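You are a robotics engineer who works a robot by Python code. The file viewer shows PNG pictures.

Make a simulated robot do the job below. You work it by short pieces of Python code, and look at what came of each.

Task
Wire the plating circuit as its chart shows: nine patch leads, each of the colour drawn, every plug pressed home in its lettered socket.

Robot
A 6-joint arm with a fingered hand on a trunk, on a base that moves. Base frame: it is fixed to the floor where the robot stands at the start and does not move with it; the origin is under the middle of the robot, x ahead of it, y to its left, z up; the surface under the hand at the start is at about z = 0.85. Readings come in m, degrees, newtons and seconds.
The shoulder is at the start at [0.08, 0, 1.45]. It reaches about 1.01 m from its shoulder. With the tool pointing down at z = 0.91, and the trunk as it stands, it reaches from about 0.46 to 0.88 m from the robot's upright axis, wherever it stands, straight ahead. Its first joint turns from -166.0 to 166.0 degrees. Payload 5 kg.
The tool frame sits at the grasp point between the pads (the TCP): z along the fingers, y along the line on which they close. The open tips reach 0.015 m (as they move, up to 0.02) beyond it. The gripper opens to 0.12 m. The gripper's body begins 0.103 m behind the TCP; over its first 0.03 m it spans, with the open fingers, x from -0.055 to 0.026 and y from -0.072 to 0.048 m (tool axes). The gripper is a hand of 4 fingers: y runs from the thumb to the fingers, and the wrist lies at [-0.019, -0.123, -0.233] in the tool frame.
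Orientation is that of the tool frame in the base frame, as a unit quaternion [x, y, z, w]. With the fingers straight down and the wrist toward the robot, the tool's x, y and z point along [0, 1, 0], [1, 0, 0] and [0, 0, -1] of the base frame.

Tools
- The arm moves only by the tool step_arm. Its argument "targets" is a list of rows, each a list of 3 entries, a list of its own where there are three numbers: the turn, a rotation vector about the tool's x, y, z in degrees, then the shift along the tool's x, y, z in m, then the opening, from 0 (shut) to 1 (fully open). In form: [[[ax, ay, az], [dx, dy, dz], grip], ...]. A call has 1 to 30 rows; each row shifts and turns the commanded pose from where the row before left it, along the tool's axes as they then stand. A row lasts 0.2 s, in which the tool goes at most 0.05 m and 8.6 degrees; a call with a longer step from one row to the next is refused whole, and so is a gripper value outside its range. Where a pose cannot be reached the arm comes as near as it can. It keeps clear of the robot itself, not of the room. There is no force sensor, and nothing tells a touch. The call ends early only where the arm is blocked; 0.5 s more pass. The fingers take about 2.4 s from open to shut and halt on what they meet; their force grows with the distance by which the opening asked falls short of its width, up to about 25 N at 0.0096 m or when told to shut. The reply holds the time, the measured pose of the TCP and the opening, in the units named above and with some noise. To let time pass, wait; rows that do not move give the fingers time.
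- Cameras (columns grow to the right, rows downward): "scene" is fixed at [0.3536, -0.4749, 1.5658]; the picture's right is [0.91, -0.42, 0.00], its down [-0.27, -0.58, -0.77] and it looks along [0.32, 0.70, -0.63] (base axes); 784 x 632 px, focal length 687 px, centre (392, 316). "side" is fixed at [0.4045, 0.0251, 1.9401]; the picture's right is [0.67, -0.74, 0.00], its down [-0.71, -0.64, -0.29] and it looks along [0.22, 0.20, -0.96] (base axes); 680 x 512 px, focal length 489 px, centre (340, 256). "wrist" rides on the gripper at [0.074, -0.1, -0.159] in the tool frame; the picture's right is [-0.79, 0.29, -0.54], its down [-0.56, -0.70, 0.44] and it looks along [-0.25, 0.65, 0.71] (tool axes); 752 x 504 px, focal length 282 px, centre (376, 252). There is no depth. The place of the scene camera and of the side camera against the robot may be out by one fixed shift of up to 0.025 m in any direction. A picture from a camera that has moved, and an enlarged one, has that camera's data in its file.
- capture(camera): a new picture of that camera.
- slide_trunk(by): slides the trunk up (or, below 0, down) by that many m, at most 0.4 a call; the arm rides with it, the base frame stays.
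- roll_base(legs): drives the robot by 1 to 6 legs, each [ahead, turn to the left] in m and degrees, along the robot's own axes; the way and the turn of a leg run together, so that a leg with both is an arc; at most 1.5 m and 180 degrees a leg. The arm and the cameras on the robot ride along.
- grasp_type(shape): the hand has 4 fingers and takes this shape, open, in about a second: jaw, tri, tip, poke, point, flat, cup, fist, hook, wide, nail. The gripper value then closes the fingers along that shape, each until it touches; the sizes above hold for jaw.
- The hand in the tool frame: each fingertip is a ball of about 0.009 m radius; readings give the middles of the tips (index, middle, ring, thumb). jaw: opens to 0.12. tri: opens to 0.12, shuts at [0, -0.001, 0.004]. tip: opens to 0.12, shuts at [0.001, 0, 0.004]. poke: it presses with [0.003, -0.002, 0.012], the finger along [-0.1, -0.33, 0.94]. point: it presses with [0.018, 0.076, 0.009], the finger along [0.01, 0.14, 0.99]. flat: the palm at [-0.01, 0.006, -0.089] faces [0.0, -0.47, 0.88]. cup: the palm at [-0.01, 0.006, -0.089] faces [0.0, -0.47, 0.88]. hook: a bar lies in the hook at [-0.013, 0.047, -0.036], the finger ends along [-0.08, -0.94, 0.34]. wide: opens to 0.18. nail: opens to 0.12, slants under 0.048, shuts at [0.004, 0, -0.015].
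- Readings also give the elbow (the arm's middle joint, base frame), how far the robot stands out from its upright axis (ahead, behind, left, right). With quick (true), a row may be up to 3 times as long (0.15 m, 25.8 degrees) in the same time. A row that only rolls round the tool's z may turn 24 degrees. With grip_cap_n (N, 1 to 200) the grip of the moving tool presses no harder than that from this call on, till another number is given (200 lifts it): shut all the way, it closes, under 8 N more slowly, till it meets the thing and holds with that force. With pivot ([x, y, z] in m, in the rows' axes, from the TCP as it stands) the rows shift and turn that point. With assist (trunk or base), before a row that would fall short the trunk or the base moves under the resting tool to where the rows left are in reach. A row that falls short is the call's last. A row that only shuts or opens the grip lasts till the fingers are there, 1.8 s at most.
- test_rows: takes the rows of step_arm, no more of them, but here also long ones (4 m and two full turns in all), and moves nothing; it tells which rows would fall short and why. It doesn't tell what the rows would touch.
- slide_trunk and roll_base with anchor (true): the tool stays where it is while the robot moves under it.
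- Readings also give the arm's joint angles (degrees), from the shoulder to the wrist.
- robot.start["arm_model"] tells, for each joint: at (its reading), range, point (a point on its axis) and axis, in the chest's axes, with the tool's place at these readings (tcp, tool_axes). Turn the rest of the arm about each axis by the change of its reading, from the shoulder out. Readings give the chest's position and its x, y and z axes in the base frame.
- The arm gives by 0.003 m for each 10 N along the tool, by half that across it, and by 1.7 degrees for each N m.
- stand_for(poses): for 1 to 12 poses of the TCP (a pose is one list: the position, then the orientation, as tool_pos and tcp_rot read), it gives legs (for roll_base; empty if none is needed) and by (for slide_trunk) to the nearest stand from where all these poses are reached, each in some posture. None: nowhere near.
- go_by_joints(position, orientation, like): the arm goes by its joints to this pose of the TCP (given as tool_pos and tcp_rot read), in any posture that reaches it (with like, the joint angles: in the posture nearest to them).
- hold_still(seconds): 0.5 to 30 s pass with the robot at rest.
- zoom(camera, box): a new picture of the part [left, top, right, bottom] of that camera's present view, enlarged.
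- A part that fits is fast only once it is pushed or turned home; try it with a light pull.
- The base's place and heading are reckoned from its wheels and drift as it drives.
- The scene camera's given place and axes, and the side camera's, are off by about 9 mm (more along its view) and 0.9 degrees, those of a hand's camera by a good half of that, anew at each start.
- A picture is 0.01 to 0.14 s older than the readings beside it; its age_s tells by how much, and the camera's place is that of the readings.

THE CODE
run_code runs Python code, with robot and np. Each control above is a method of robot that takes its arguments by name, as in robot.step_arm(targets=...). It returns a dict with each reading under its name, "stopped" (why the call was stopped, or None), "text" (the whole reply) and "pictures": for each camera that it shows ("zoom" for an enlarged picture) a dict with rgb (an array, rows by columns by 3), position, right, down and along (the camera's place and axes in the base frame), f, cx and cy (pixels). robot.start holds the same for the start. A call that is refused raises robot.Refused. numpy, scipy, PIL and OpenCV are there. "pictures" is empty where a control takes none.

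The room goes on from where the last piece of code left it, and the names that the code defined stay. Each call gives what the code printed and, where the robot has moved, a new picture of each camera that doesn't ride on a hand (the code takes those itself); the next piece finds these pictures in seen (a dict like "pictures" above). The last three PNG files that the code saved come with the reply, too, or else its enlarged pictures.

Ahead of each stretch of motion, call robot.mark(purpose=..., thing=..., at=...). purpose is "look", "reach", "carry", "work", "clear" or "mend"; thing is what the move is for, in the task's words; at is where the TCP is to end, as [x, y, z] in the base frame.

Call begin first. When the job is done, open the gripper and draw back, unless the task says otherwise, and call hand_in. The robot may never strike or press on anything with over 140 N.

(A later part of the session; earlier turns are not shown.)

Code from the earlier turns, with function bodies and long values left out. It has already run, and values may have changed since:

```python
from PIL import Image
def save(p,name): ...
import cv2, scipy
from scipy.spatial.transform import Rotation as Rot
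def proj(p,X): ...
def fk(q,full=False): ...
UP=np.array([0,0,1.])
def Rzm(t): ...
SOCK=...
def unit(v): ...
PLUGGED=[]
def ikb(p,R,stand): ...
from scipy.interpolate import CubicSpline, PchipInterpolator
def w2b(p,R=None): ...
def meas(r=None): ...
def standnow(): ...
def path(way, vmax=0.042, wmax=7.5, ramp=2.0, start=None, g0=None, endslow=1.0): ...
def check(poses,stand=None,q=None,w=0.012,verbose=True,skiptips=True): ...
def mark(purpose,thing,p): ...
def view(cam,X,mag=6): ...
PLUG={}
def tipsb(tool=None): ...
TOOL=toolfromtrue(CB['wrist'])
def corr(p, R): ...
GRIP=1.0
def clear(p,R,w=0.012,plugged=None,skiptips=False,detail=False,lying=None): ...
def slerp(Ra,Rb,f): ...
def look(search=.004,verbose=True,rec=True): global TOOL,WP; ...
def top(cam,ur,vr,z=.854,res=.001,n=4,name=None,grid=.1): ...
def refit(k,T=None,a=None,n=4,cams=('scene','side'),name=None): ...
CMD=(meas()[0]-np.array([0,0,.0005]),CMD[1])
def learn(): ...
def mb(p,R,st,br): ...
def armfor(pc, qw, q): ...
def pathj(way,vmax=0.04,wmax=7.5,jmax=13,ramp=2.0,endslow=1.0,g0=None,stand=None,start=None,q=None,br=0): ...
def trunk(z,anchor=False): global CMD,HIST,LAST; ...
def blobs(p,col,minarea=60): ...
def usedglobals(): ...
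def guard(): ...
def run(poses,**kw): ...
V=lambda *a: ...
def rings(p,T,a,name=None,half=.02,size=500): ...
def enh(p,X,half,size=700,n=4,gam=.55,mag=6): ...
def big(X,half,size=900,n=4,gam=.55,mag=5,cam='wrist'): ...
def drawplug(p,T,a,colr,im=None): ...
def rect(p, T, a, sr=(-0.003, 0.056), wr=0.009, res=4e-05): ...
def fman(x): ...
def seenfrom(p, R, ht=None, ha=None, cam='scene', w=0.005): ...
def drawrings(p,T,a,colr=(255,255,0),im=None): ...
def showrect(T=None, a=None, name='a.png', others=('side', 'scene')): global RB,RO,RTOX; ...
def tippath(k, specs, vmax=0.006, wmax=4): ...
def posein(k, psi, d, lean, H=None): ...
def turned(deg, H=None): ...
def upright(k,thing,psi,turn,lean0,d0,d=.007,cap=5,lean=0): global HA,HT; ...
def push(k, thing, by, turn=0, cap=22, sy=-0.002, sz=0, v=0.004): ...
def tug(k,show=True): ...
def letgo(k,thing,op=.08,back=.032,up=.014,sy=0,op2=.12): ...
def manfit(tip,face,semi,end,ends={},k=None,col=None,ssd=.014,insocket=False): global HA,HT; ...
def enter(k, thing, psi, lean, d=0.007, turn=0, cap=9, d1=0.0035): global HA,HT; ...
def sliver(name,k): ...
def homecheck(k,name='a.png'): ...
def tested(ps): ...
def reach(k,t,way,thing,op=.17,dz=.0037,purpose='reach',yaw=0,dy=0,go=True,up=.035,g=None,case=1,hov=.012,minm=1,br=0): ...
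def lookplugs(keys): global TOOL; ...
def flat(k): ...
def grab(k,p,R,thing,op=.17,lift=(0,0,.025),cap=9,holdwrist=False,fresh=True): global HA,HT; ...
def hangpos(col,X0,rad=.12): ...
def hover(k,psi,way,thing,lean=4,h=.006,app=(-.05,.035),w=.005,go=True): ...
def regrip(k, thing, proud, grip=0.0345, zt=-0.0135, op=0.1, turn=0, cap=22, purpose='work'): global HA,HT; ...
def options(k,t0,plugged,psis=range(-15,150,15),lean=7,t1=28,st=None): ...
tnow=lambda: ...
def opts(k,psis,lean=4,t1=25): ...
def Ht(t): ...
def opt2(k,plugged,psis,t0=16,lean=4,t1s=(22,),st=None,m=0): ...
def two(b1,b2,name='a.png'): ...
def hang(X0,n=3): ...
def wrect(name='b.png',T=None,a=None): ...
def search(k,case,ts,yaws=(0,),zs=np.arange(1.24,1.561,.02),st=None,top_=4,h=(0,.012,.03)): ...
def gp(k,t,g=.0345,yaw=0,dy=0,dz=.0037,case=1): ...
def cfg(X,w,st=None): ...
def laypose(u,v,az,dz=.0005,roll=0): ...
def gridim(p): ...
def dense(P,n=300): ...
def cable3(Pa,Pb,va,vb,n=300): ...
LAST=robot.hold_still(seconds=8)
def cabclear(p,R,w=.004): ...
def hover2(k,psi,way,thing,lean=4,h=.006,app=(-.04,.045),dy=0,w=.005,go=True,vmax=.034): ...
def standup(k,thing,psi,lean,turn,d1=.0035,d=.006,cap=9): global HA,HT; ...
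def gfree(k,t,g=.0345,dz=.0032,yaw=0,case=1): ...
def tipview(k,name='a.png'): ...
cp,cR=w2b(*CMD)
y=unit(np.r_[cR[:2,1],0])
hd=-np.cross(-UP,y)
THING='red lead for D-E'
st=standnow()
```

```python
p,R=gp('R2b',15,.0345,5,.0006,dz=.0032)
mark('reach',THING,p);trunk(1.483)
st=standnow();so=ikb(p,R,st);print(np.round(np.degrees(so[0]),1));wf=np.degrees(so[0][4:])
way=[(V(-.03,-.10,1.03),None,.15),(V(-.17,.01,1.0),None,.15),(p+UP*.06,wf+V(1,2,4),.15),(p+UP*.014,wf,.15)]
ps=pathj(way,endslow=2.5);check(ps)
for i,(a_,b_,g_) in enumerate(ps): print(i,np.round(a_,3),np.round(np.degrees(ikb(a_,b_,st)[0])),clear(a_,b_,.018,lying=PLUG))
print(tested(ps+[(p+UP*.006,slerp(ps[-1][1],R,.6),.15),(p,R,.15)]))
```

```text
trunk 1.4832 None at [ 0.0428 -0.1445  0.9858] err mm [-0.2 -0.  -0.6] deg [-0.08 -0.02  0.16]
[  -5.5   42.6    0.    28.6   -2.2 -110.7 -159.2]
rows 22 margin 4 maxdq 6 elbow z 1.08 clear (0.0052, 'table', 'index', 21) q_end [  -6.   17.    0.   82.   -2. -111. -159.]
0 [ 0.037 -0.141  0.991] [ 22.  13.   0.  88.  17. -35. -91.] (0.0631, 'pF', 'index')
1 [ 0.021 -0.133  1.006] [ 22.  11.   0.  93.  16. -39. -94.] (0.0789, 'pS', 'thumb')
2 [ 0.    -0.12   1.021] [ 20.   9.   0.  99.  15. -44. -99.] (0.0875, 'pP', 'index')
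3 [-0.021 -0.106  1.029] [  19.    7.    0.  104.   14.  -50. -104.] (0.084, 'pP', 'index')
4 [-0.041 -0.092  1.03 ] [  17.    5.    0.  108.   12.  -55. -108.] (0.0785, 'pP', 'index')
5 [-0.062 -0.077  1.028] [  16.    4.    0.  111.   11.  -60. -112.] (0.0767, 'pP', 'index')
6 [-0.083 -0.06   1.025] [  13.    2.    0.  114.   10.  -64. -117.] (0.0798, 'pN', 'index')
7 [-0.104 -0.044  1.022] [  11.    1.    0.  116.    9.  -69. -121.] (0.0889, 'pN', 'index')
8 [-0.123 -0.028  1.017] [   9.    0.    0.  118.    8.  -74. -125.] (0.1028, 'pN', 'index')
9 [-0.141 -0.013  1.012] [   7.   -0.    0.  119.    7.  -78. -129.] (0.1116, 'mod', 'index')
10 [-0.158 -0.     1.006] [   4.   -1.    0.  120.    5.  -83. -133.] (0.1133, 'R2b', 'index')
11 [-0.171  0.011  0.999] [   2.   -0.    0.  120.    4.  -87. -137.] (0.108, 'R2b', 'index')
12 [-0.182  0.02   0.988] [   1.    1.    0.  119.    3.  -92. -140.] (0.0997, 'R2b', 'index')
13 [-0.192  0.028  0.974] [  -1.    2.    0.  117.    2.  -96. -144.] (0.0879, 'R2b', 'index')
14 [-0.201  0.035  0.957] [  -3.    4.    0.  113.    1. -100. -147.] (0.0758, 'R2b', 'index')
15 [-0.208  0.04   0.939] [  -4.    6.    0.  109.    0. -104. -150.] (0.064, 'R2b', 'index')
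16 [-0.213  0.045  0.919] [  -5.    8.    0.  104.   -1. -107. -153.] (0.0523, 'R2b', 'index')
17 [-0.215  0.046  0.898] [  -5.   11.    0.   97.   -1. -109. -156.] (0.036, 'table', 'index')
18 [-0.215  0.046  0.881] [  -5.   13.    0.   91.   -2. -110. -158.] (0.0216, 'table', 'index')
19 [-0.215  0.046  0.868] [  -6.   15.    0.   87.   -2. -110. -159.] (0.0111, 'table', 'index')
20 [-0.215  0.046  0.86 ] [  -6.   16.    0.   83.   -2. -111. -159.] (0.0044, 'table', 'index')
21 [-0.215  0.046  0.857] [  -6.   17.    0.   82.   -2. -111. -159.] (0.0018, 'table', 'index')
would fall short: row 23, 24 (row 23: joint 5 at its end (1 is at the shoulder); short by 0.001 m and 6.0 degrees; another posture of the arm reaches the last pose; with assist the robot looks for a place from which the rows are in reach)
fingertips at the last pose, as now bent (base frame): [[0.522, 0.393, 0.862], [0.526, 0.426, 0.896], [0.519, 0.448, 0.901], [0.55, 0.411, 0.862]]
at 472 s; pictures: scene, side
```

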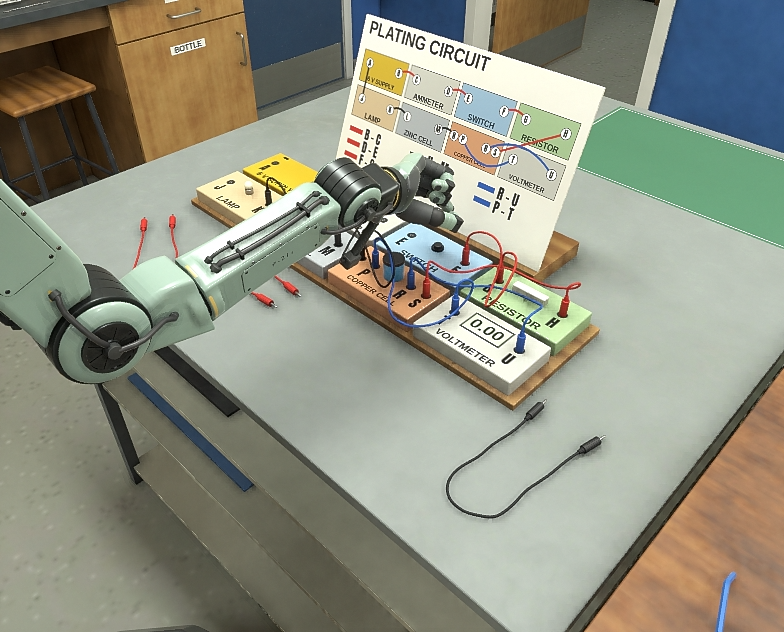

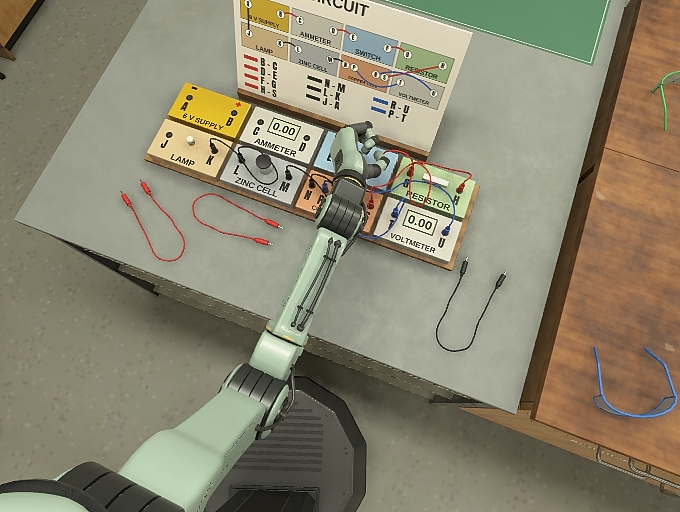

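```python
def pathq(qs,gs=None,vmax=.036,wmax=7.5,jmax=11,ramp=2.0,endslow=1.5,st=None,q_start=None,g0=None):
    st=st or standnow();Q_=Rzm(np.radians(st[2]));o_=np.array([st[0],st[1],st[3]]);g0=GRIP if g0 is None else g0
    qa=np.radians(LAST['joint angles']);qa=min(ikb(*w2b(*CMD),standnow()),key=lambda x:np.abs(x-qa).sum()) if q_start is None else q_start
    W=np.array([qa]+list(qs));gs=[g0]+list(gs or [g0]*len(qs));s=np.r_[0,np.cumsum(np.abs(np.diff(W,axis=0)).max(1)**.75)];f=PchipInterpolator(s,W);S=np.linspace(0,s[-1],200)
    F=lambda x:(lambda pr:(Q_@pr[0]+o_,Q_@pr[1]))(fk(f(x)));P=[F(x) for x in S];Rr=Rot.from_matrix(np.array([x[1] for x in P]))
    c=np.maximum.reduce([np.linalg.norm(np.diff([x[0] for x in P],axis=0),axis=1)/vmax,np.degrees((Rr[:-1].inv()*Rr[1:]).magnitude())/wmax,np.degrees(np.abs(np.diff(f(S),axis=0)).max(1))/jmax])+1e-9
    L=np.r_[0,np.cumsum(c)];T=L[-1];l=np.linspace(0,T,2001);lm=(l[1:]+l[:-1])/2
    v=np.minimum.reduce([np.ones_like(lm),np.sqrt(2*lm/ramp),np.sqrt(2*(T-lm)/(ramp*endslow))]);tt=np.r_[0,np.cumsum(np.diff(l)/v)];n=max(1,int(np.ceil(tt[-1])))
    Si=np.clip(np.interp(np.interp(np.arange(1,n+1)*tt[-1]/n,tt,l),L,S),0,S[-1]);return [F(x)+(float(np.interp(x,s,gs)),) for x in Si]
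st=standnow();s2=tuple(st[:3])+(1.52,)
qf=ikb(p+UP*.005,R,st)[0];print(np.round(np.degrees(qf),1))
qs=[np.radians([12,5,0,105,10,-62,-115]),np.radians([1,14,0,90,3,-96,-143]),qf]
ps=pathq(qs,[.14,.15,.15],st=s2)
for i,(a_,b_,g_) in enumerate(ps): print(i,np.round(a_,3),np.round(np.degrees(ikb(a_,b_,s2)[0])),clear(a_,b_,.018,lying=PLUG))
```

```text
[  -5.5   41.7    0.    31.3   -2.2 -112.5 -159.3]
0 [ 0.037 -0.138  1.025] [ 22.  13.   0.  87.  17. -35. -91.] (0.0946, 'pF', 'index')
1 [ 0.02  -0.121  1.03 ] [ 21.  11.   0.  92.  16. -39. -94.] (0.1025, 'pR', 'thumb')
2 [-0.    -0.102  1.035] [ 19.   9.   0.  96.  15. -43. -99.] (0.1006, 'pP', 'index')
3 [-0.02  -0.084  1.038] [  17.    7.    0.  100.   13.  -48. -103.] (0.0924, 'pP', 'index')
4 [-0.038 -0.068  1.035] [  15.    6.    0.  103.   12.  -53. -107.] (0.0852, 'pN', 'index')
5 [-0.054 -0.054  1.029] [  13.    5.    0.  105.   11.  -58. -112.] (0.0764, 'pN', 'index')
6 [-0.068 -0.041  1.017] [  12.    5.    0.  105.   10.  -63. -116.] (0.0686, 'pN', 'index')
7 [-0.081 -0.029  1.003] [  10.    5.    0.  104.    9.  -68. -120.] (0.0651, 'pN', 'index')
8 [-0.092 -0.019  0.989] [   9.    6.    0.  103.    8.  -72. -124.] (0.0652, 'pN', 'index')
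9 [-0.104 -0.009  0.974] [   7.    7.    0.  102.    7.  -77. -127.] (0.0657, 'mod', 'index')
10 [-0.115  0.001  0.961] [   6.    8.    0.  100.    6.  -82. -131.] (0.0606, 'mod', 'index')
11 [-0.126  0.009  0.948] [   4.   10.    0.   98.    5.  -86. -135.] (0.0604, 'mod', 'index')
12 [-0.136  0.017  0.937] [   3.   11.    0.   95.    4.  -91. -138.] (0.0554, 'R2a', 'index')
13 [-0.146  0.025  0.926] [   1.   13.    0.   91.    3.  -95. -142.] (0.0493, 'R2a', 'index')
14 [-0.153  0.033  0.915] [   0.   16.    0.   87.    2.  -98. -145.] (0.0431, 'R2b', 'index')
15 [-0.16   0.04   0.904] [  -1.   19.    0.   81.    1. -102. -149.] (0.0336, 'R2b', 'index')
16 [-0.168  0.045  0.894] [  -2.   22.    0.   74.    1. -105. -151.] (0.0256, 'R2b', 'index')
17 [-0.176  0.049  0.886] [  -3.   25.    0.   67.   -0. -107. -154.] (0.0206, 'R2b', 'index')
18 [-0.186  0.052  0.881] [  -4.   29.    0.   58.   -1. -110. -156.] (0.0202, 'R2b', 'index')
19 [-0.197  0.052  0.879] [  -5.   34.    0.   49.   -2. -111. -158.] (0.0209, 'R2b', 'index')
20 [-0.207  0.05   0.881] [  -5.   38.    0.   39.   -2. -112. -159.] (0.0258, 'R2b', 'index')
21 [-0.213  0.047  0.884] [  -6.   41.    0.   34.   -2. -112. -159.] (0.031, 'R2b', 'index')
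22 [-0.215  0.046  0.886] [  -6.   42.    0.   31.   -2. -112. -159.] (0.0328, 'R2b', 'thumb')
at 472 s; pictures: none, as the robot has not moved
```

```python
trunk(1.52)
ps=pathq(qs,[.14,.15,.15]);mm,dq,cl,_=check(ps);print(tested(ps)[:200]);assert mm>1.5
run(ps);learn();print(LAST['joint angles']);look();save(WP,'a.png')
```

```text
trunk 1.521 None at [ 0.0437 -0.1459  1.0231] err mm [ 0.9 -1.3  0.5] deg [-0.03 -0.01  0.06]
rows 23 margin 3 maxdq 10 elbow z 1.12 clear (0.036, 'table', 'index', 18) q_end [  -6.   42.    0.   31.   -2. -112. -159.]
every row is in reach
fingertips at the last pose, as now bent (base frame): [[0.521, 0.394, 0.904], [0.525, 0.427, 0.939], [0.518, 0.449, 0.944], [0.549, 0.412, 0.905]]
t 477.6 at [-0.2143  0.0492  0.8889] err mm [0.5 3.  2.9] deg [ 0.2  -0.22 -0.1 ] grip 0.017 chest z 1.521
[-5.6, 41.1, 0.0, 33.1, -2.1, -113.5, -159.3]
no landmarks
at 478 s; pictures: scene, side, a.png
```

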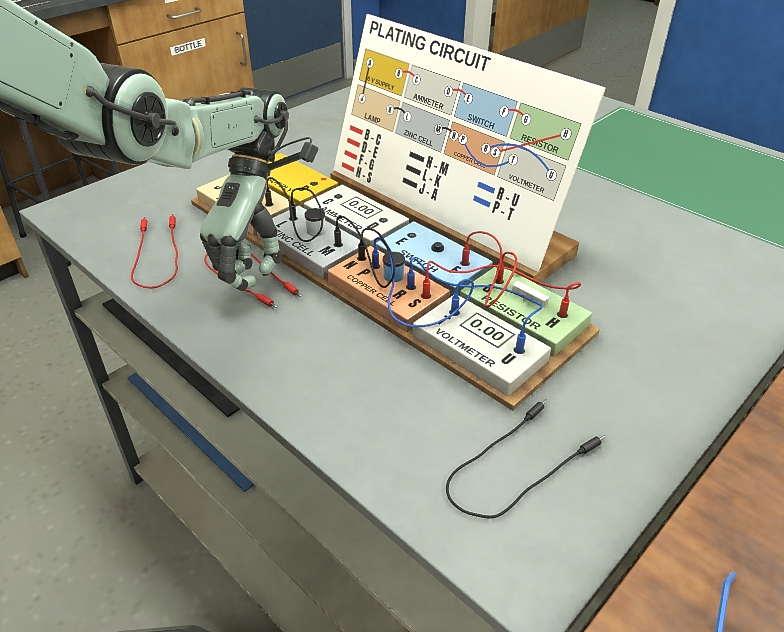

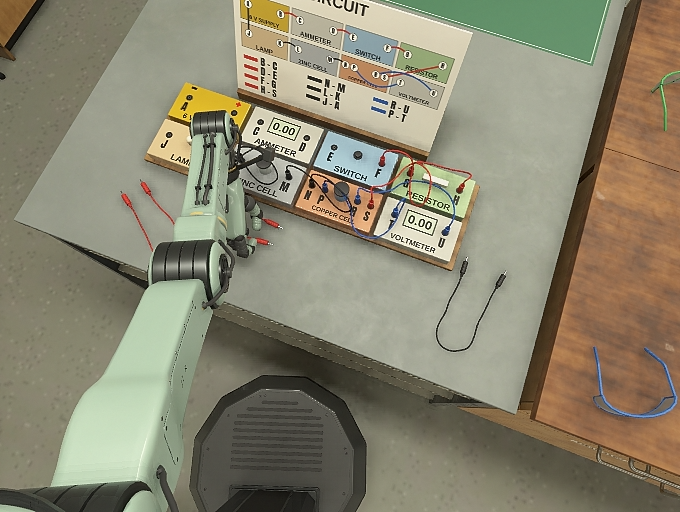

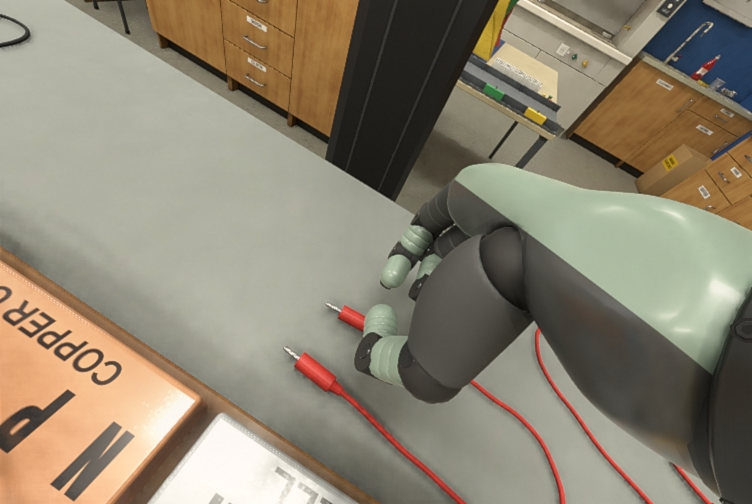

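```python
lookplugs(['R2a','R2b'])
print('tool seen',TOOL[0],'target',p,'diff mm',np.round((TOOL[0]-p)*1e3,2),'meas',w2b(*meas())[0],'cmd',w2b(*CMD)[0])
ims=[]
for c in('wrist','scene','side'):
    pp=big(V(-.2,.04,.875),.05,480,n=2,gam=.8,mag=4 if c=='wrist' else 6,cam=c);im=pp['rgb'].copy()
    for k in('R2a','R2b'): im=drawrings(pp,*PLUG[k],im=im)
    for X in tipsb()[[0,3]]:
        uv=proj(pp,X);r_px=.009*pp['f']/np.linalg.norm(X-pp['position']);cv2.circle(im,(int(uv[0]),int(uv[1])),int(r_px),(0,255,255),1)
    ims.append(im)
Image.fromarray(np.hstack(ims)).save('a.png')
```

```text
by plugs {'R2a': 69, 'R2b': 51} cam shift [-0.05 -0.37  0.82] [-0.01 -0.   -0.01]
tool seen [-0.2153  0.0484  0.889 ] target [-0.2151  0.0461  0.8432] diff mm [-0.24  2.22 45.75] meas [-0.2143  0.0492  0.8889] cmd [-0.2143  0.048   0.8873]
at 478 s; pictures: a.png
```

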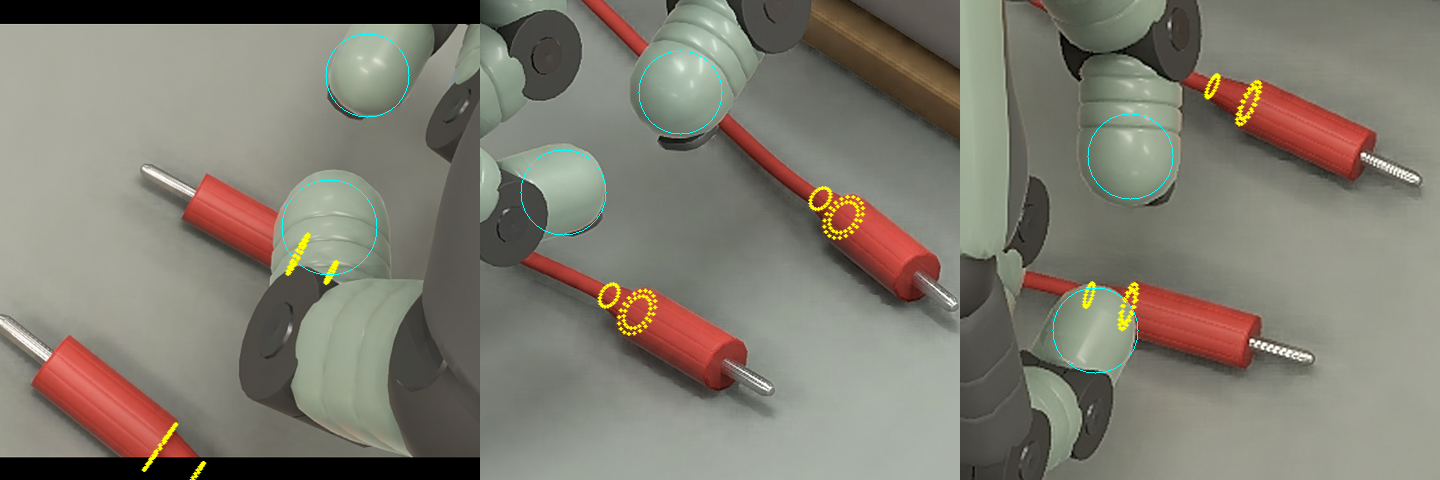

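```python
trunk(standnow()[3]-.037);look();lookplugs(['R2a','R2b']);print('diff mm',np.round((TOOL[0]-p)*1e3,2),LAST['joint angles'])
pc,Rc=corr(p,R);print(np.round(np.degrees(ikb(pc,Rc,standnow())[0]),1));print(tested([(pc+UP*.004,Rc,.15),(pc,Rc,.15)])[:200])
ims=[]
for c in('wrist','scene','side'):
    pp=big(V(-.2,.04,.865),.05,480,n=2,gam=.8,mag=4 if c=='wrist' else 6,cam=c);ims.append(pp['rgb'])
Image.fromarray(np.hstack(ims)).save('a.png')
```

```text
trunk 1.4843 None at [-0.2162  0.0476  0.8508] err mm [-1.8 -0.4  0.5] deg [ 0.03 -0.2   0.01]
no landmarks
by plugs {'R2a': 69, 'R2b': 57} cam shift [0.08 0.67 1.64] [ 0.    0.01 -0.02]
diff mm [-0.84  1.85  7.9 ] [-5.6, 41.3, 0.0, 32.6, -2.1, -113.1, -159.2]
[  -5.4   43.6    0.    26.3   -2.2 -109.3 -159.4]
every row is in reach
fingertips at the last pose, as now bent (base frame): [[0.521, 0.391, 0.859], [0.527, 0.425, 0.894], [0.519, 0.448, 0.899], [0.552, 0.411, 0.86]]
at 479 s; pictures: scene, side, a.png
```

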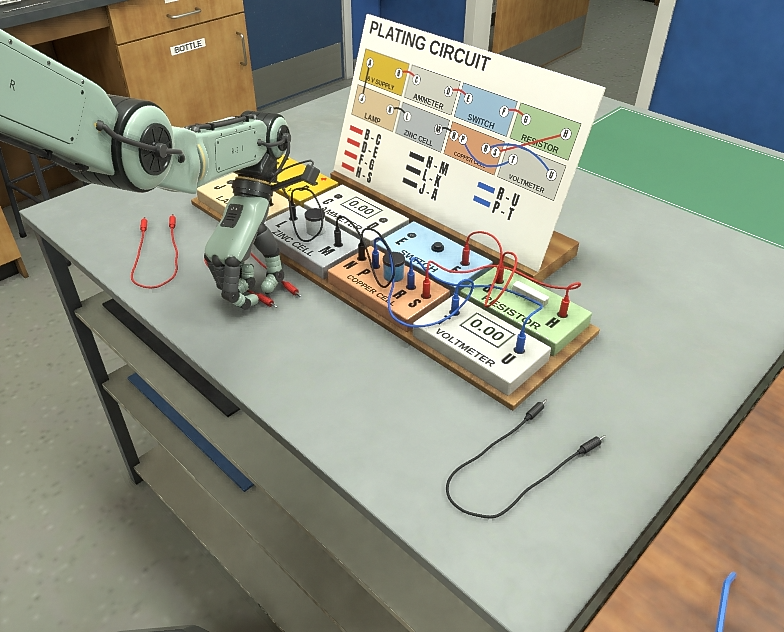

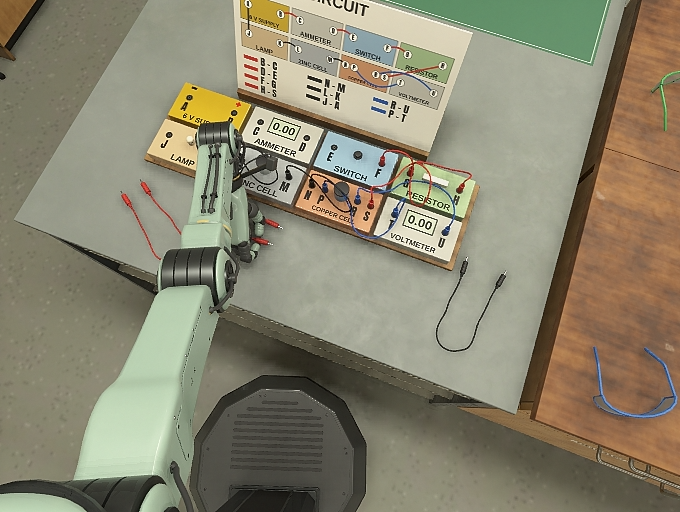

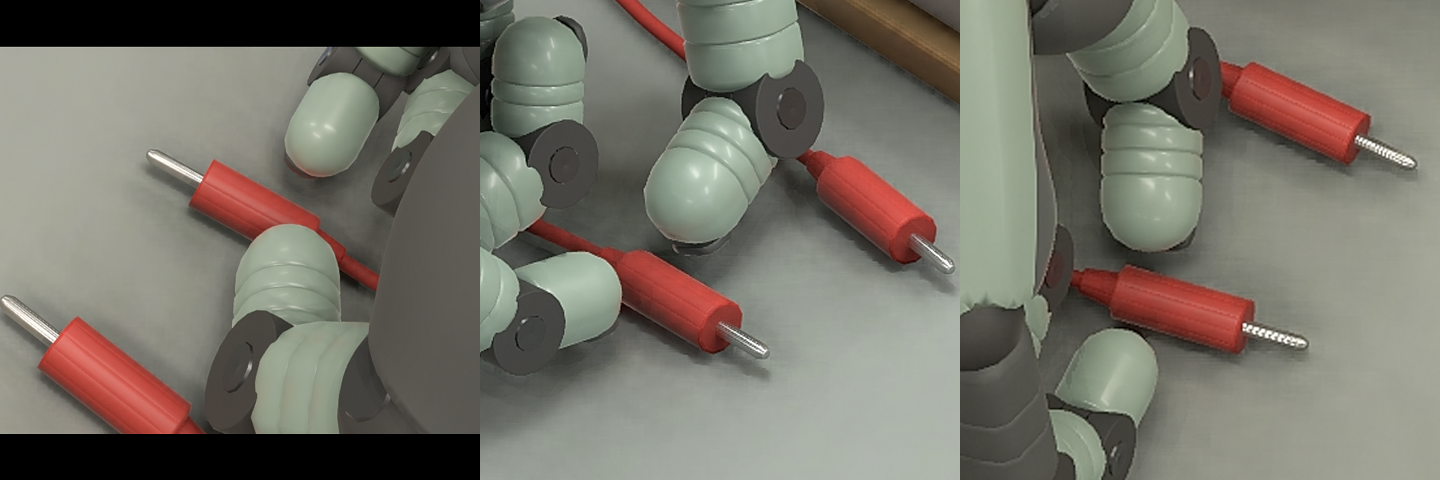

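```python
r=run(path([(pc+UP*.003,Rc,.15),(pc,Rc,.15)],vmax=.005)+[(pc,Rc,0)],grip_cap_n=5);print(r['fingertips'][0],r['fingertips'][3],'tips z',tipsb(w2b(*meas()))[[0,3],2])
T,a=PLUG['R2b'];tp,tR=w2b(*meas());HT,HA=tR.T@(T-tp),tR.T@a
mark('carry',THING,SOCK['E']+UP*.03)
r=run(path([(pc+UP*.007,Rc,0)],vmax=.005),grip_cap_n=9)
trunk(1.56);print(LAST['fingertips'][0],LAST['fingertips'][3]);look();showrect()
```

```text
t 481.0 at [-0.2159  0.0463  0.8447] err mm [-0.7  0.5  2.5] deg [-0.25 -0.05 -0.08] grip 0.0062 chest z 1.4843
[0.0049, 0.0108, -0.0138] [0.0017, -0.0135, -0.0168] tips z [0.8593 0.8613]
t 482.3 at [-0.2148  0.0463  0.851 ] err mm [0.4 0.4 1.8] deg [-0.25 -0.05 -0.08] grip 0.0051 chest z 1.4843
trunk 1.5582 None at [-0.2161  0.046   0.9272] err mm [-0.9  0.2  1.7] deg [-0.25 -0.05 -0.08]
[0.0053, 0.0113, -0.0154] [0.0016, -0.0137, -0.0168]
no landmarks
expected semi px -0 end px {'side': array([138., 664.]), 'scene': array([660., 653.])}
at 484 s; pictures: scene, side, a.png
```

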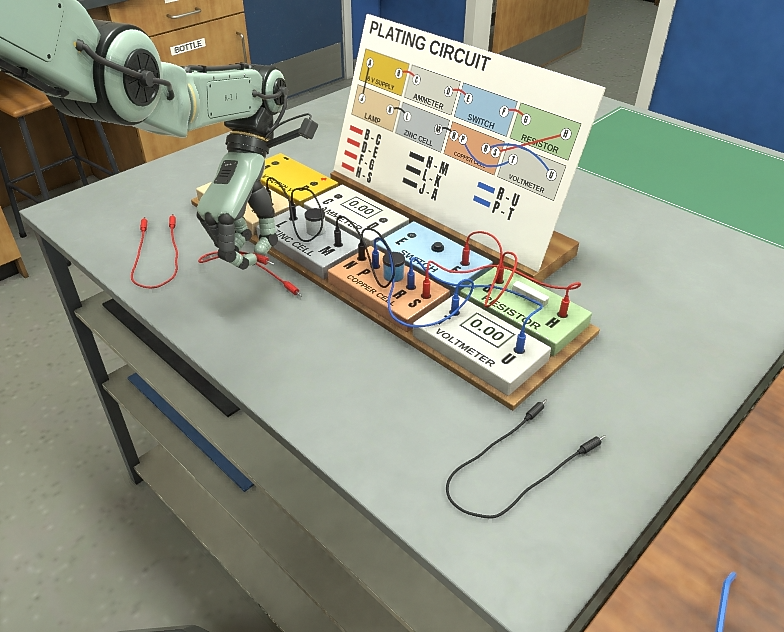

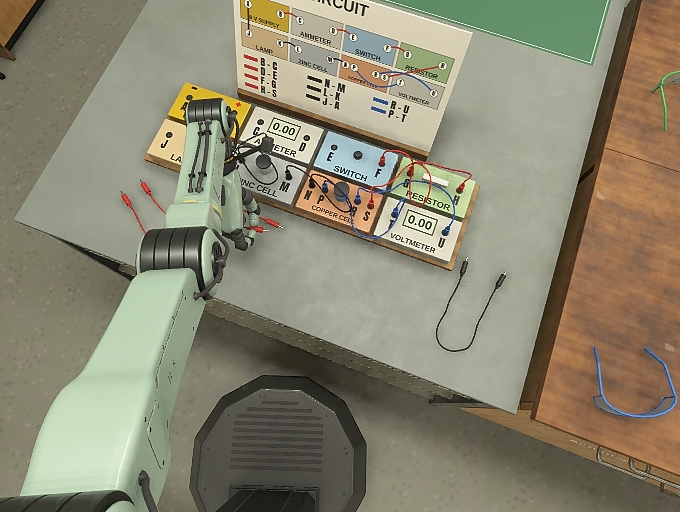

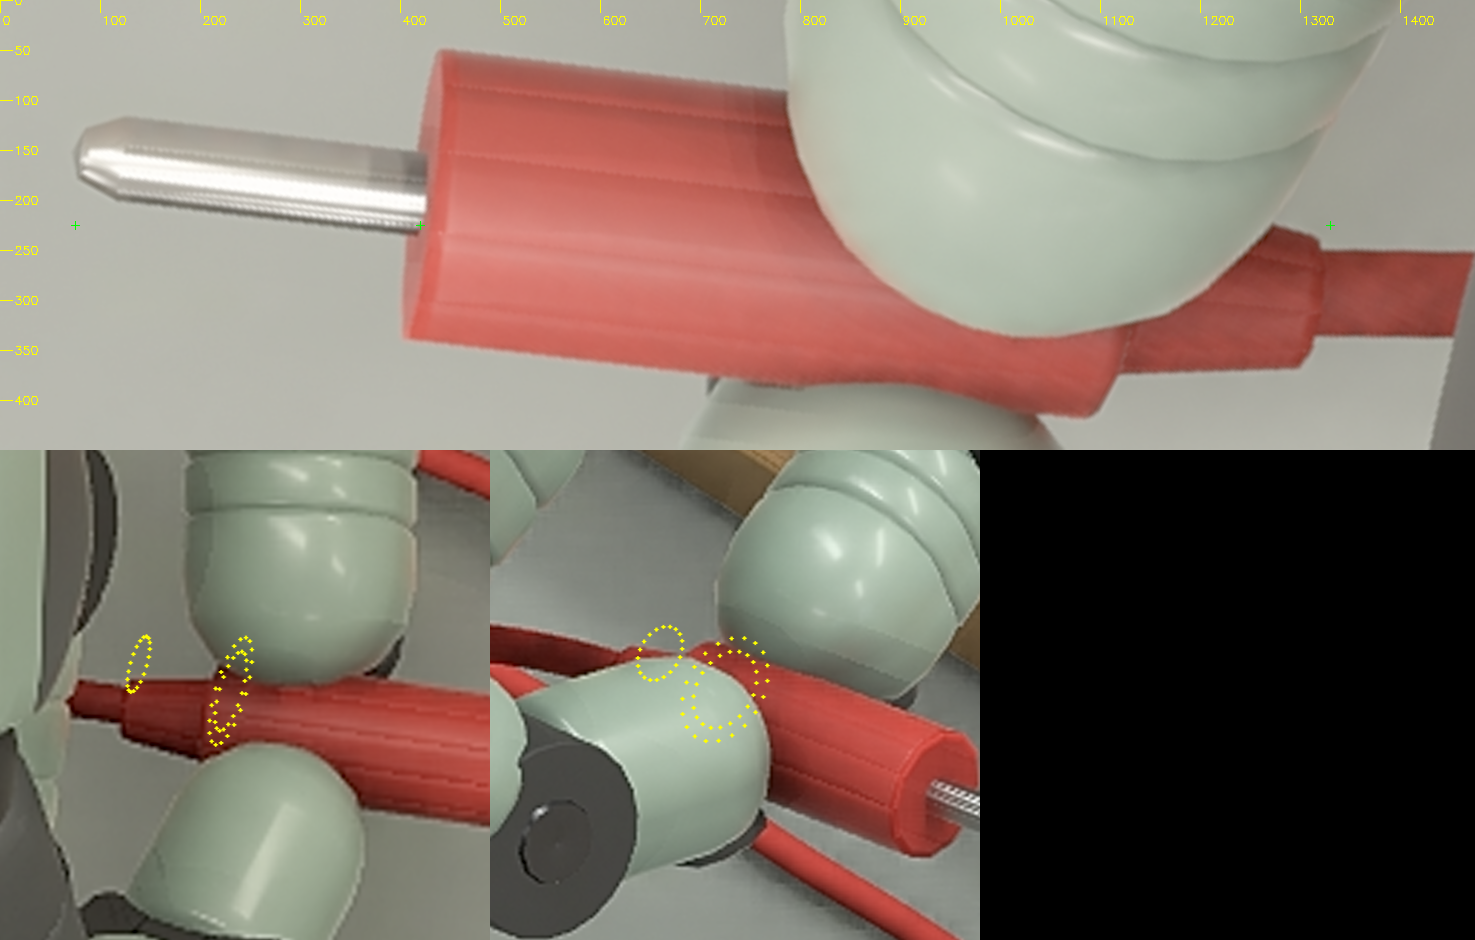

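```python
manfit((75,155),(422,194),10,(1315,303),{'side':(124,706)},col='R')
PLUG.pop('R2b',None)
for w in([85,-90,22],[100,-80,22],[110,-75,15],[115,-70,10],[120,-75,5],[105,-70,25]): cfg(V(-.2,.03,1.335),w)
for k,pl_ in(('E',[]),('D',['E'])):
    opt2(k,PLUGGED+pl_,range(35,75,5),t0=tnow(),lean=9,t1s=(28,),m=-.01)
    for psi in range(36,72,4):
        p_,R_=posein(k,psi,.003,9);c=p_+R_@V(.074,-.1,-.159);d=unit((SOCK[k]-c)*V(1,1,0))
        print(psi,np.round(c,3),{j:round(float(np.cross(d,X-c)[2]),4) for j,X in(('zn',V(-.053,.095,0)),('M',SOCK['M']),('N',SOCK['N']),('P',SOCK['P']),('cu',V(-.053,-.095,0)))})
save(view('scene',V(-.2,.05,.9),3),'a.png')
```

```text
res max 1.8 [36, 39] in hand [ 0.0363 -0.0029 -0.0024] [ 0.964  -0.0584  0.2593] t=15.1 tips [13.  13.9] sd [0.2 0.1 0.3] 
[-0.2    0.03   1.335] [ 35.  15.   0. 111.  85. -90.  22.] marg 25 pin az 134 el 60 z [-0.31  0.93 -0.2 ] y [0.93 0.34 0.16] cam [-0.06 -0.17  0.09]
[-0.2    0.03   1.335] [ 33.   9.   0. 103. 100. -80.  22.] marg 35 pin az 176 el 79 z [-0.31  0.93  0.19] y [0.95 0.29 0.12] cam [-0.05 -0.19  0.03]
[-0.2    0.03   1.335] [ 31.   7.   0.  99. 110. -75.  15.] marg 40 pin az -143 el 75 z [-0.3   0.89  0.35] y [0.95 0.24 0.18] cam [-0.05 -0.19 -0.01]
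[-0.2    0.03   1.335] [ 29.   4.   0.  99. 115. -70.  10.] marg 41 pin az -136 el 71 z [-0.24  0.87  0.42] y [0.96 0.17 0.21] cam [-0.07 -0.19 -0.02]
[-0.2    0.03   1.335] [ 28.   8.   0.  93. 120. -75.   5.] marg 40 pin az -135 el 67 z [-0.33  0.84  0.43] y [0.93 0.22 0.29] cam [-0.05 -0.19 -0.03]
[-0.2    0.03   1.335] [ 31.   3.   0. 105. 105. -70.  25.] marg 38 pin az -114 el 80 z [-0.2   0.9   0.39] y [0.98 0.2  0.04] cam [-0.06 -0.19  0.  ]
== E with LKRUSHTPNMGF
35 28 (0.0124, 'pM', 'palm') (0.007, 'pM', 'palm') 124-154 124-154
40 28 (0.0129, 'pM', 'palm') (0.0075, 'pM', 'palm') 124-156 124-156
45 28 (0.0141, 'pM', 'palm') (0.0088, 'pM', 'palm') 124-156 124-156
50 28 (0.0163, 'pM', 'palm') (0.011, 'pM', 'palm') 124-156 124-156
55 28 (0.0151, 'pN', 'palm') (0.0108, 'pN', 'palm') 124-156 124-156
60 28 (0.012, 'pN', 'palm') (0.0069, 'pN', 'palm') 124-154 124-156
65 28 (0.0104, 'pN', 'palm') (0.0048, 'pN', 'palm') 124-156 124-154
70 28 (0.0089, 'pN', 'palm') (0.0031, 'pN', 'palm') 124-152 124-154
36 [-0.118  0.037  0.911] {'zn': 0.0783, 'M': 0.0222, 'N': -0.0313, 'P': -0.0608, 'cu': -0.097}
40 [-0.122  0.025  0.911] {'zn': 0.0886, 'M': 0.0311, 'N': -0.0238, 'P': -0.0542, 'cu': -0.0914}
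44 [-0.126  0.012  0.911] {'zn': 0.0984, 'M': 0.0399, 'N': -0.0162, 'P': -0.0472, 'cu': -0.0854}
48 [-0.129 -0.     0.911] {'zn': 0.1078, 'M': 0.0484, 'N': -0.0086, 'P': -0.04, 'cu': -0.079}
52 [-0.131 -0.013  0.911] {'zn': 0.1166, 'M': 0.0568, 'N': -0.0009, 'P': -0.0326, 'cu': -0.0721}
56 [-0.132 -0.026  0.911] {'zn': 0.1248, 'M': 0.0648, 'N': 0.0069, 'P': -0.0251, 'cu': -0.065}
60 [-0.132 -0.039  0.911] {'zn': 0.1325, 'M': 0.0725, 'N': 0.0146, 'P': -0.0174, 'cu': -0.0575}
64 [-0.131 -0.052  0.911] {'zn': 0.1395, 'M': 0.0799, 'N': 0.0222, 'P': -0.0097, 'cu': -0.0497}
68 [-0.13  -0.065  0.911] {'zn': 0.1458, 'M': 0.0869, 'N': 0.0297, 'P': -0.0019, 'cu': -0.0417}
== D with LKRUSHTPNMGFE
35 28 (0.0142, 'mod', 'cam') (0.0125, 'zinc', 'palm') 124-152 124-152
40 28 (0.0171, 'zinc', 'palm') (0.0111, 'zinc', 'palm') 124-152 124-152
45 28 (0.0164, 'zinc', 'palm') (0.0105, 'zinc', 'palm') 124-154 124-154
50 28 (0.0156, 'zinc', 'palm') (0.0093, 'zinc', 'palm') 124-156 124-154
55 28 (0.0153, 'zinc', 'palm') (0.0089, 'zinc', 'palm') 124-156 124-156
60 28 (0.015, 'zinc', 'palm') (0.0083, 'zinc', 'palm') 124-156 124-156
65 28 (0.0129, 'pM', 'palm') (0.0079, 'pM', 'palm') 124-152 124-152
70 28 (0.0105, 'pM', 'palm') (0.0052, 'pM', 'palm') 124-156 124-156
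36 [-0.118  0.107  0.911] {'zn': 0.0137, 'M': -0.0424, 'N': -0.0959, 'P': -0.1254, 'cu': -0.1616}
40 [-0.122  0.095  0.911] {'zn': 0.0223, 'M': -0.0352, 'N': -0.0902, 'P': -0.1205, 'cu': -0.1577}
44 [-0.126  0.082  0.911] {'zn': 0.0307, 'M': -0.0279, 'N': -0.084, 'P': -0.1149, 'cu': -0.1531}
48 [-0.129  0.07   0.911] {'zn': 0.039, 'M': -0.0204, 'N': -0.0774, 'P': -0.1088, 'cu': -0.1477}
52 [-0.131  0.057  0.911] {'zn': 0.0471, 'M': -0.0128, 'N': -0.0704, 'P': -0.1022, 'cu': -0.1417}
56 [-0.132  0.044  0.911] {'zn': 0.0549, 'M': -0.0051, 'N': -0.0631, 'P': -0.095, 'cu': -0.1349}
60 [-0.132  0.031  0.911] {'zn': 0.0625, 'M': 0.0026, 'N': -0.0554, 'P': -0.0874, 'cu': -0.1275}
64 [-0.131  0.018  0.911] {'zn': 0.0698, 'M': 0.0102, 'N': -0.0475, 'P': -0.0794, 'cu': -0.1194}
68 [-0.13   0.005  0.911] {'zn': 0.0767, 'M': 0.0178, 'N': -0.0394, 'P': -0.071, 'cu': -0.1108}
at 484 s; pictures: a.png
```

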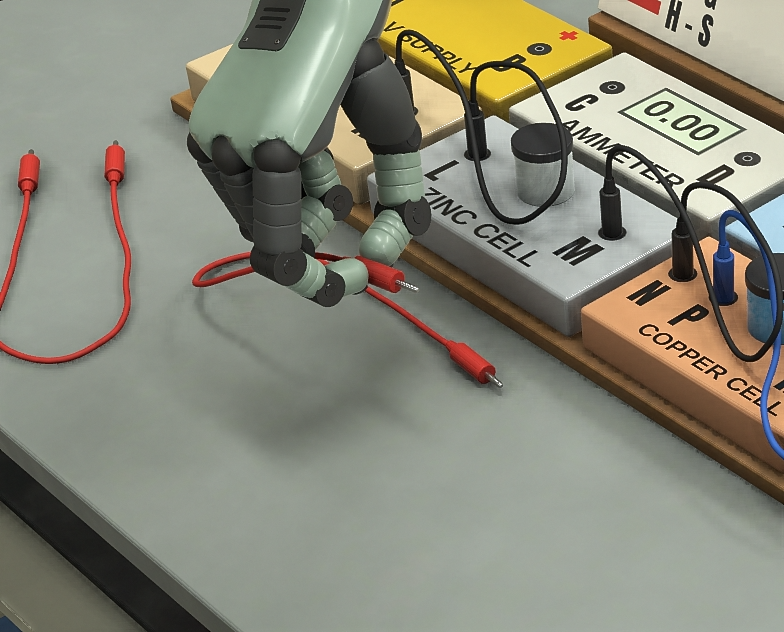

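```python
def qfor(X,w,st=None):
    st=st or standnow();Q_=Rzm(np.radians(st[2]));o_=np.array([st[0],st[1],st[3]])
    return armfor(Q_.T@(X-o_),np.radians(w),np.radians([30,10,0,110,0,0,0]))[0]
def listp(ps,w=.004):
    q=np.radians(LAST['joint angles']);st=standnow()
    for i,(a_,b_,g_) in enumerate(ps):
        q=min(ikb(a_,b_,st),key=lambda x:np.abs(x-q).sum());h=b_@HA
        print(i,np.round(a_,3),np.round(np.degrees(q)).astype(int),'az %.0f el %.0f'%(np.degrees(np.arctan2(h[1],h[0])),np.degrees(np.arcsin(h[2]))),clear(a_,b_,w))
qs=[np.radians([-2,20,0,78,4,-104,-143]),qfor(V(-.195,.04,1.04),[30,-80,-88]),qfor(V(-.185,.03,1.17),[70,-72,-15]),qfor(V(-.178,.02,1.27),[95,-76,18]),qfor(V(-.178,.02,1.315),[100,-80,22])]
ps=pathq(qs,vmax=.03,wmax=8.2,jmax=12,endslow=3);check(ps,w=.004);listp(ps)
```

```text
rows 39 margin 2 maxdq 10 elbow z 1.15 clear (0.0709, 'mod', 'thumb', 2) q_end [ 34.  11.   0.  98. 100. -80.  22.]
0 [-0.211  0.048  0.924] [  -6   40    0   36   -2 -113 -159] az -78 el -0 (0.0806, 'table', 'index')
1 [-0.2    0.052  0.92 ] [  -5   36    0   45   -2 -112 -158] az -79 el -1 (0.0738, 'mod', 'thumb')
2 [-0.19   0.054  0.919] [  -5   31    0   55   -1 -110 -155] az -82 el -3 (0.0709, 'mod', 'thumb')
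3 [-0.183  0.054  0.922] [  -4   27    0   64    1 -108 -151] az -86 el -5 (0.0728, 'table', 'index')
4 [-0.179  0.052  0.928] [  -3   23    0   72    3 -106 -147] az -91 el -8 (0.0757, 'table', 'index')
5 [-0.178  0.049  0.936] [  -2   19    0   80    4 -103 -142] az -95 el -12 (0.081, 'table', 'index')
6 [-0.178  0.046  0.944] [  -1   16    0   86    7 -101 -137] az -101 el -16 (0.0874, 'table', 'index')
7 [-0.179  0.044  0.954] [   1   13    0   91    9  -98 -132] az -106 el -20 (0.0955, 'table', 'index')
8 [-0.18   0.042  0.964] [   2   10    0   96   11  -95 -127] az -112 el -25 (0.1054, 'table', 'index')
9 [-0.183  0.04   0.976] [   3    8    0  100   14  -92 -121] az -118 el -31 (0.1169, 'table', 'index')
10 [-0.185  0.039  0.988] [   5    6    0  104   16  -90 -116] az -125 el -36 (0.1299, 'table', 'index')
11 [-0.188  0.038  1.001] [   6    4    0  108   19  -87 -110] az -133 el -40 (0.1435, 'mod', 'index')
12 [-0.191  0.038  1.013] [   8    2    0  110   22  -85 -104] az -143 el -44 (0.155, 'mod', 'index')
13 [-0.193  0.038  1.025] [  9   1   0 113  25 -83 -99] az -154 el -47 (0.166, 'mod', 'index')
14 [-0.195  0.039  1.034] [ 11   0   0 114  28 -81 -93] az -166 el -47 (0.1753, 'mod', 'index')
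15 [-0.195  0.04   1.041] [ 12   0   0 115  31 -80 -87] az -177 el -46 (0.1813, 'pM', 'thumb')
16 [-0.194  0.041  1.047] [ 14   0   0 115  34 -79 -81] az 172 el -43 (0.1843, 'pM', 'thumb')
17 [-0.193  0.041  1.054] [ 16   0   0 114  37 -78 -75] az 163 el -38 (0.1875, 'pM', 'thumb')
18 [-0.191  0.04   1.061] [ 18   0   0 114  40 -77 -69] az 155 el -33 (0.1912, 'pM', 'index')
19 [-0.19   0.038  1.069] [ 20   0   0 114  43 -76 -63] az 149 el -28 (0.1955, 'pM', 'index')
20 [-0.188  0.036  1.077] [ 21   0   0 114  46 -75 -58] az 143 el -22 (0.2006, 'pM', 'thumb')
21 [-0.186  0.034  1.087] [ 23   0   0 114  49 -74 -52] az 138 el -15 (0.2066, 'pM', 'thumb')
22 [-0.185  0.032  1.097] [ 25   0   0 113  52 -74 -46] az 134 el -8 (0.2136, 'pM', 'thumb')
23 [-0.183  0.03   1.109] [ 27   0   0 113  55 -73 -40] az 131 el -1 (0.2217, 'pM', 'thumb')
24 [-0.182  0.028  1.121] [ 28   0   0 112  58 -73 -34] az 128 el 7 (0.2269, 'pN', 'ring')
25 [-0.182  0.027  1.135] [ 30   0   0 112  62 -72 -29] az 126 el 14 (0.2325, 'pN', 'ring')
26 [-0.183  0.027  1.149] [ 31   0   0 111  65 -72 -23] az 124 el 22 (0.2387, 'pN', 'ring')
27 [-0.184  0.029  1.164] [ 32   0   0 111  69 -72 -17] az 123 el 30 (0.2457, 'pN', 'ring')
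28 [-0.186  0.032  1.18 ] [ 33   0   0 110  72 -72 -11] az 123 el 38 (0.2526, 'pN', 'ring')
29 [-0.187  0.033  1.193] [ 33   1   0 109  76 -72  -6] az 123 el 46 (0.2574, 'pN', 'ring')
30 [-0.187  0.033  1.206] [ 33   1   0 107  80 -73  -1] az 123 el 55 (0.2614, 'pN', 'ring')
31 [-0.185  0.031  1.219] [ 34   2   0 105  84 -73   5] az 124 el 63 (0.2619, 'pP', 'palm')
32 [-0.183  0.028  1.235] [ 34   3   0 103  88 -74  10] az 125 el 70 (0.261, 'pP', 'palm')
33 [-0.18   0.024  1.253] [ 34   5   0 101  92 -75  15] az 130 el 78 (0.2608, 'pT', 'wrist')
34 [-0.178  0.02   1.273] [ 34   6   0  99  96 -76  18] az 144 el 83 (0.2566, 'pT', 'wrist')
35 [-0.177  0.019  1.291] [ 34   8   0  98  98 -78  20] az 162 el 84 (0.2576, 'pT', 'wrist')
36 [-0.177  0.02   1.304] [ 34   9   0  98  99 -79  21] az 173 el 83 (0.2601, 'pT', 'wrist')
37 [-0.178  0.02   1.312] [ 34  10   0  98 100 -80  22] az 178 el 83 (0.262, 'pT', 'wrist')
38 [-0.178  0.02   1.315] [ 34  11   0  98 100 -80  22] az -180 el 83 (0.2629, 'pT', 'wrist')
at 484 s; pictures: none, as the robot has not moved
```

```python
qs=[np.radians([-2,19,0,80,4,-104,-141]),qfor(V(-.215,.045,1.04),[24,-84,-80]),qfor(V(-.20,.035,1.14),[62,-72,-20])]
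ps=pathq(qs,vmax=.03,wmax=8.3,jmax=12,endslow=1);mm,dq,cl,_=check(ps,w=.004);assert len(ps)<=30 and mm>1.2
run(ps,grip_cap_n=9)
qs=[qfor(V(-.182,.022,1.26),[94,-76,16]),qfor(V(-.178,.02,1.315),[100,-80,22])]
ps=pathq(qs,vmax=.024,wmax=8,jmax=12,endslow=4);mm,dq,cl,_=check(ps,w=.004)
run(ps,grip_cap_n=9);print(LAST['fingertips'][0],LAST['fingertips'][3])
print([np.round(x[1][0],3).tolist() if x[1] else None for x in [hangpos('R',V(-.17,.01,.91)) for i in range(6)]])
```

```text
rows 28 margin 2 maxdq 10 elbow z 1.15 clear (0.0704, 'mod', 'thumb', 2) q_end [ 30.  -3.   0. 114.  62. -72. -20.]
t 489.7 at [-0.1978  0.0345  1.1413] err mm [ 2.2 -0.5  1.3] deg [0.15 0.11 0.  ] grip 0.0045 chest z 1.5582
rows 15 margin 27 maxdq 5 elbow z 1.15 clear (0.2338, 'pN', 'ring', 2) q_end [ 34.  11.   0.  98. 100. -80.  22.]
t 493.0 at [-0.176   0.0198  1.3152] err mm [ 2.  -0.2  0.2] deg [0.26 0.45 0.01] grip 0.0045 chest z 1.5582
[0.0053, 0.0113, -0.0154] [0.0034, -0.0128, -0.0169]
[[-0.177, -0.003, 0.917], [-0.17, -0.002, 0.905], [-0.17, -0.002, 0.905], [-0.17, -0.002, 0.905], [-0.17, -0.002, 0.905], [-0.17, -0.002, 0.905]]
at 493 s; pictures: scene, side
```

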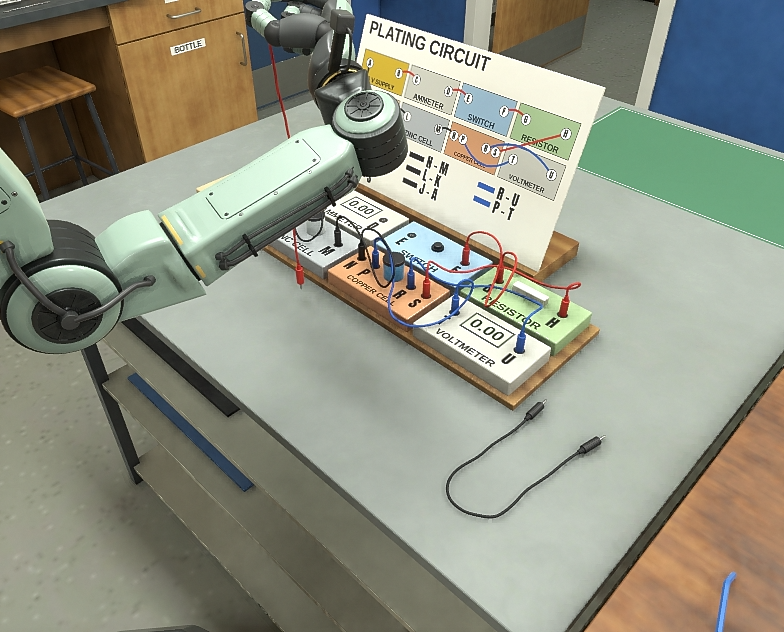

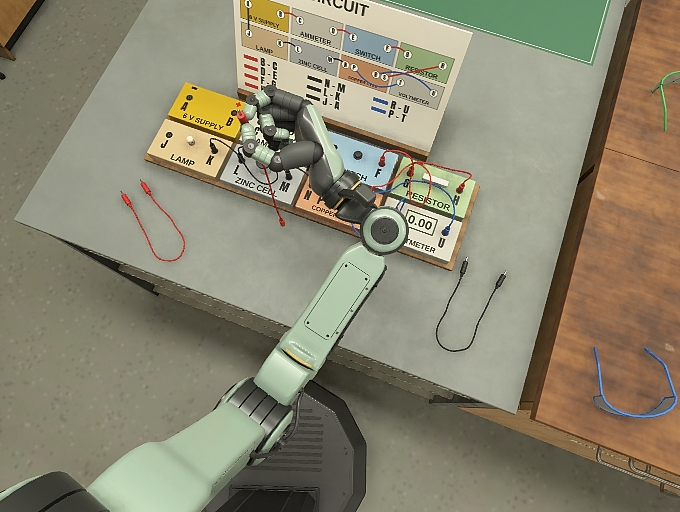

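```python
ps=pathj([(V(-.205,-.03,1.305),V(100,-80,22),0)],ramp=6.3,vmax=.02);check(ps,w=.004);run(ps,grip_cap_n=9)
way=[(V(-.205,-.033,1.28),V(98,-80,18),0),(V(-.192,-.05,1.232),V(90,-82,-12),0),(V(-.165,-.075,1.17),V(78,-82,-58),0)]
ps=pathj(way,vmax=.018);mm,dq,cl,_=check(ps,w=.004);assert mm>4
run(ps,grip_cap_n=9)
trunk(1.44);look();showrect();print(LAST['fingertips'],LAST['grip_width'])
OCC=None;a_=top('scene',(-.33,-.03),(-.25,.1),res=.0005,grid=.05);b_=top('side',(-.33,-.03),(-.25,.1),res=.0005,grid=.05)
Image.fromarray(np.hstack([a_,b_])).save('b.png')
```

```text
rows 9 margin 35 maxdq 2 elbow z 1.15 clear (0.2633, 'pT', 'wrist', 0) q_end [ 41.   4.   0. 104. 100. -80.  22.]
t 495.6 at [-0.2022 -0.0307  1.3044] err mm [ 2.8 -0.7 -0.6] deg [-0.09  0.38 -0.01] grip 0.0045 chest z 1.5582
rows 15 margin 33 maxdq 7 elbow z 1.15 clear (0.2552, 'cu', 'thumb', 14) q_end [ 45.   5.   0. 106.  78. -82. -58.]
t 499.3 at [-0.162  -0.0776  1.1694] err mm [ 3.  -2.6 -0.6] deg [-0.02  0.05 -0.15] grip 0.0045 chest z 1.5582
trunk 1.4421 None at [-0.1624 -0.0755  1.0532] err mm [ 2.6 -0.6  0.8] deg [0.06 0.15 0.15]
sockets ABCDJ chart 37 / 37 res 0.13 cam shift [-0.42  1.21  0.59] [-0.05  0.07  0.11] sd [0.2  0.21 0.27]
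expected semi px 11 end px {'side': array([350., 652.]), 'scene': array([848., 689.])}
[[0.0053, 0.0113, -0.0154], [-0.0107, -0.0034, -0.0691], [-0.0325, -0.0052, -0.0778], [0.0034, -0.0128, -0.0169]] 0.0045
at 501 s; pictures: scene, side, a.png, b.png
```

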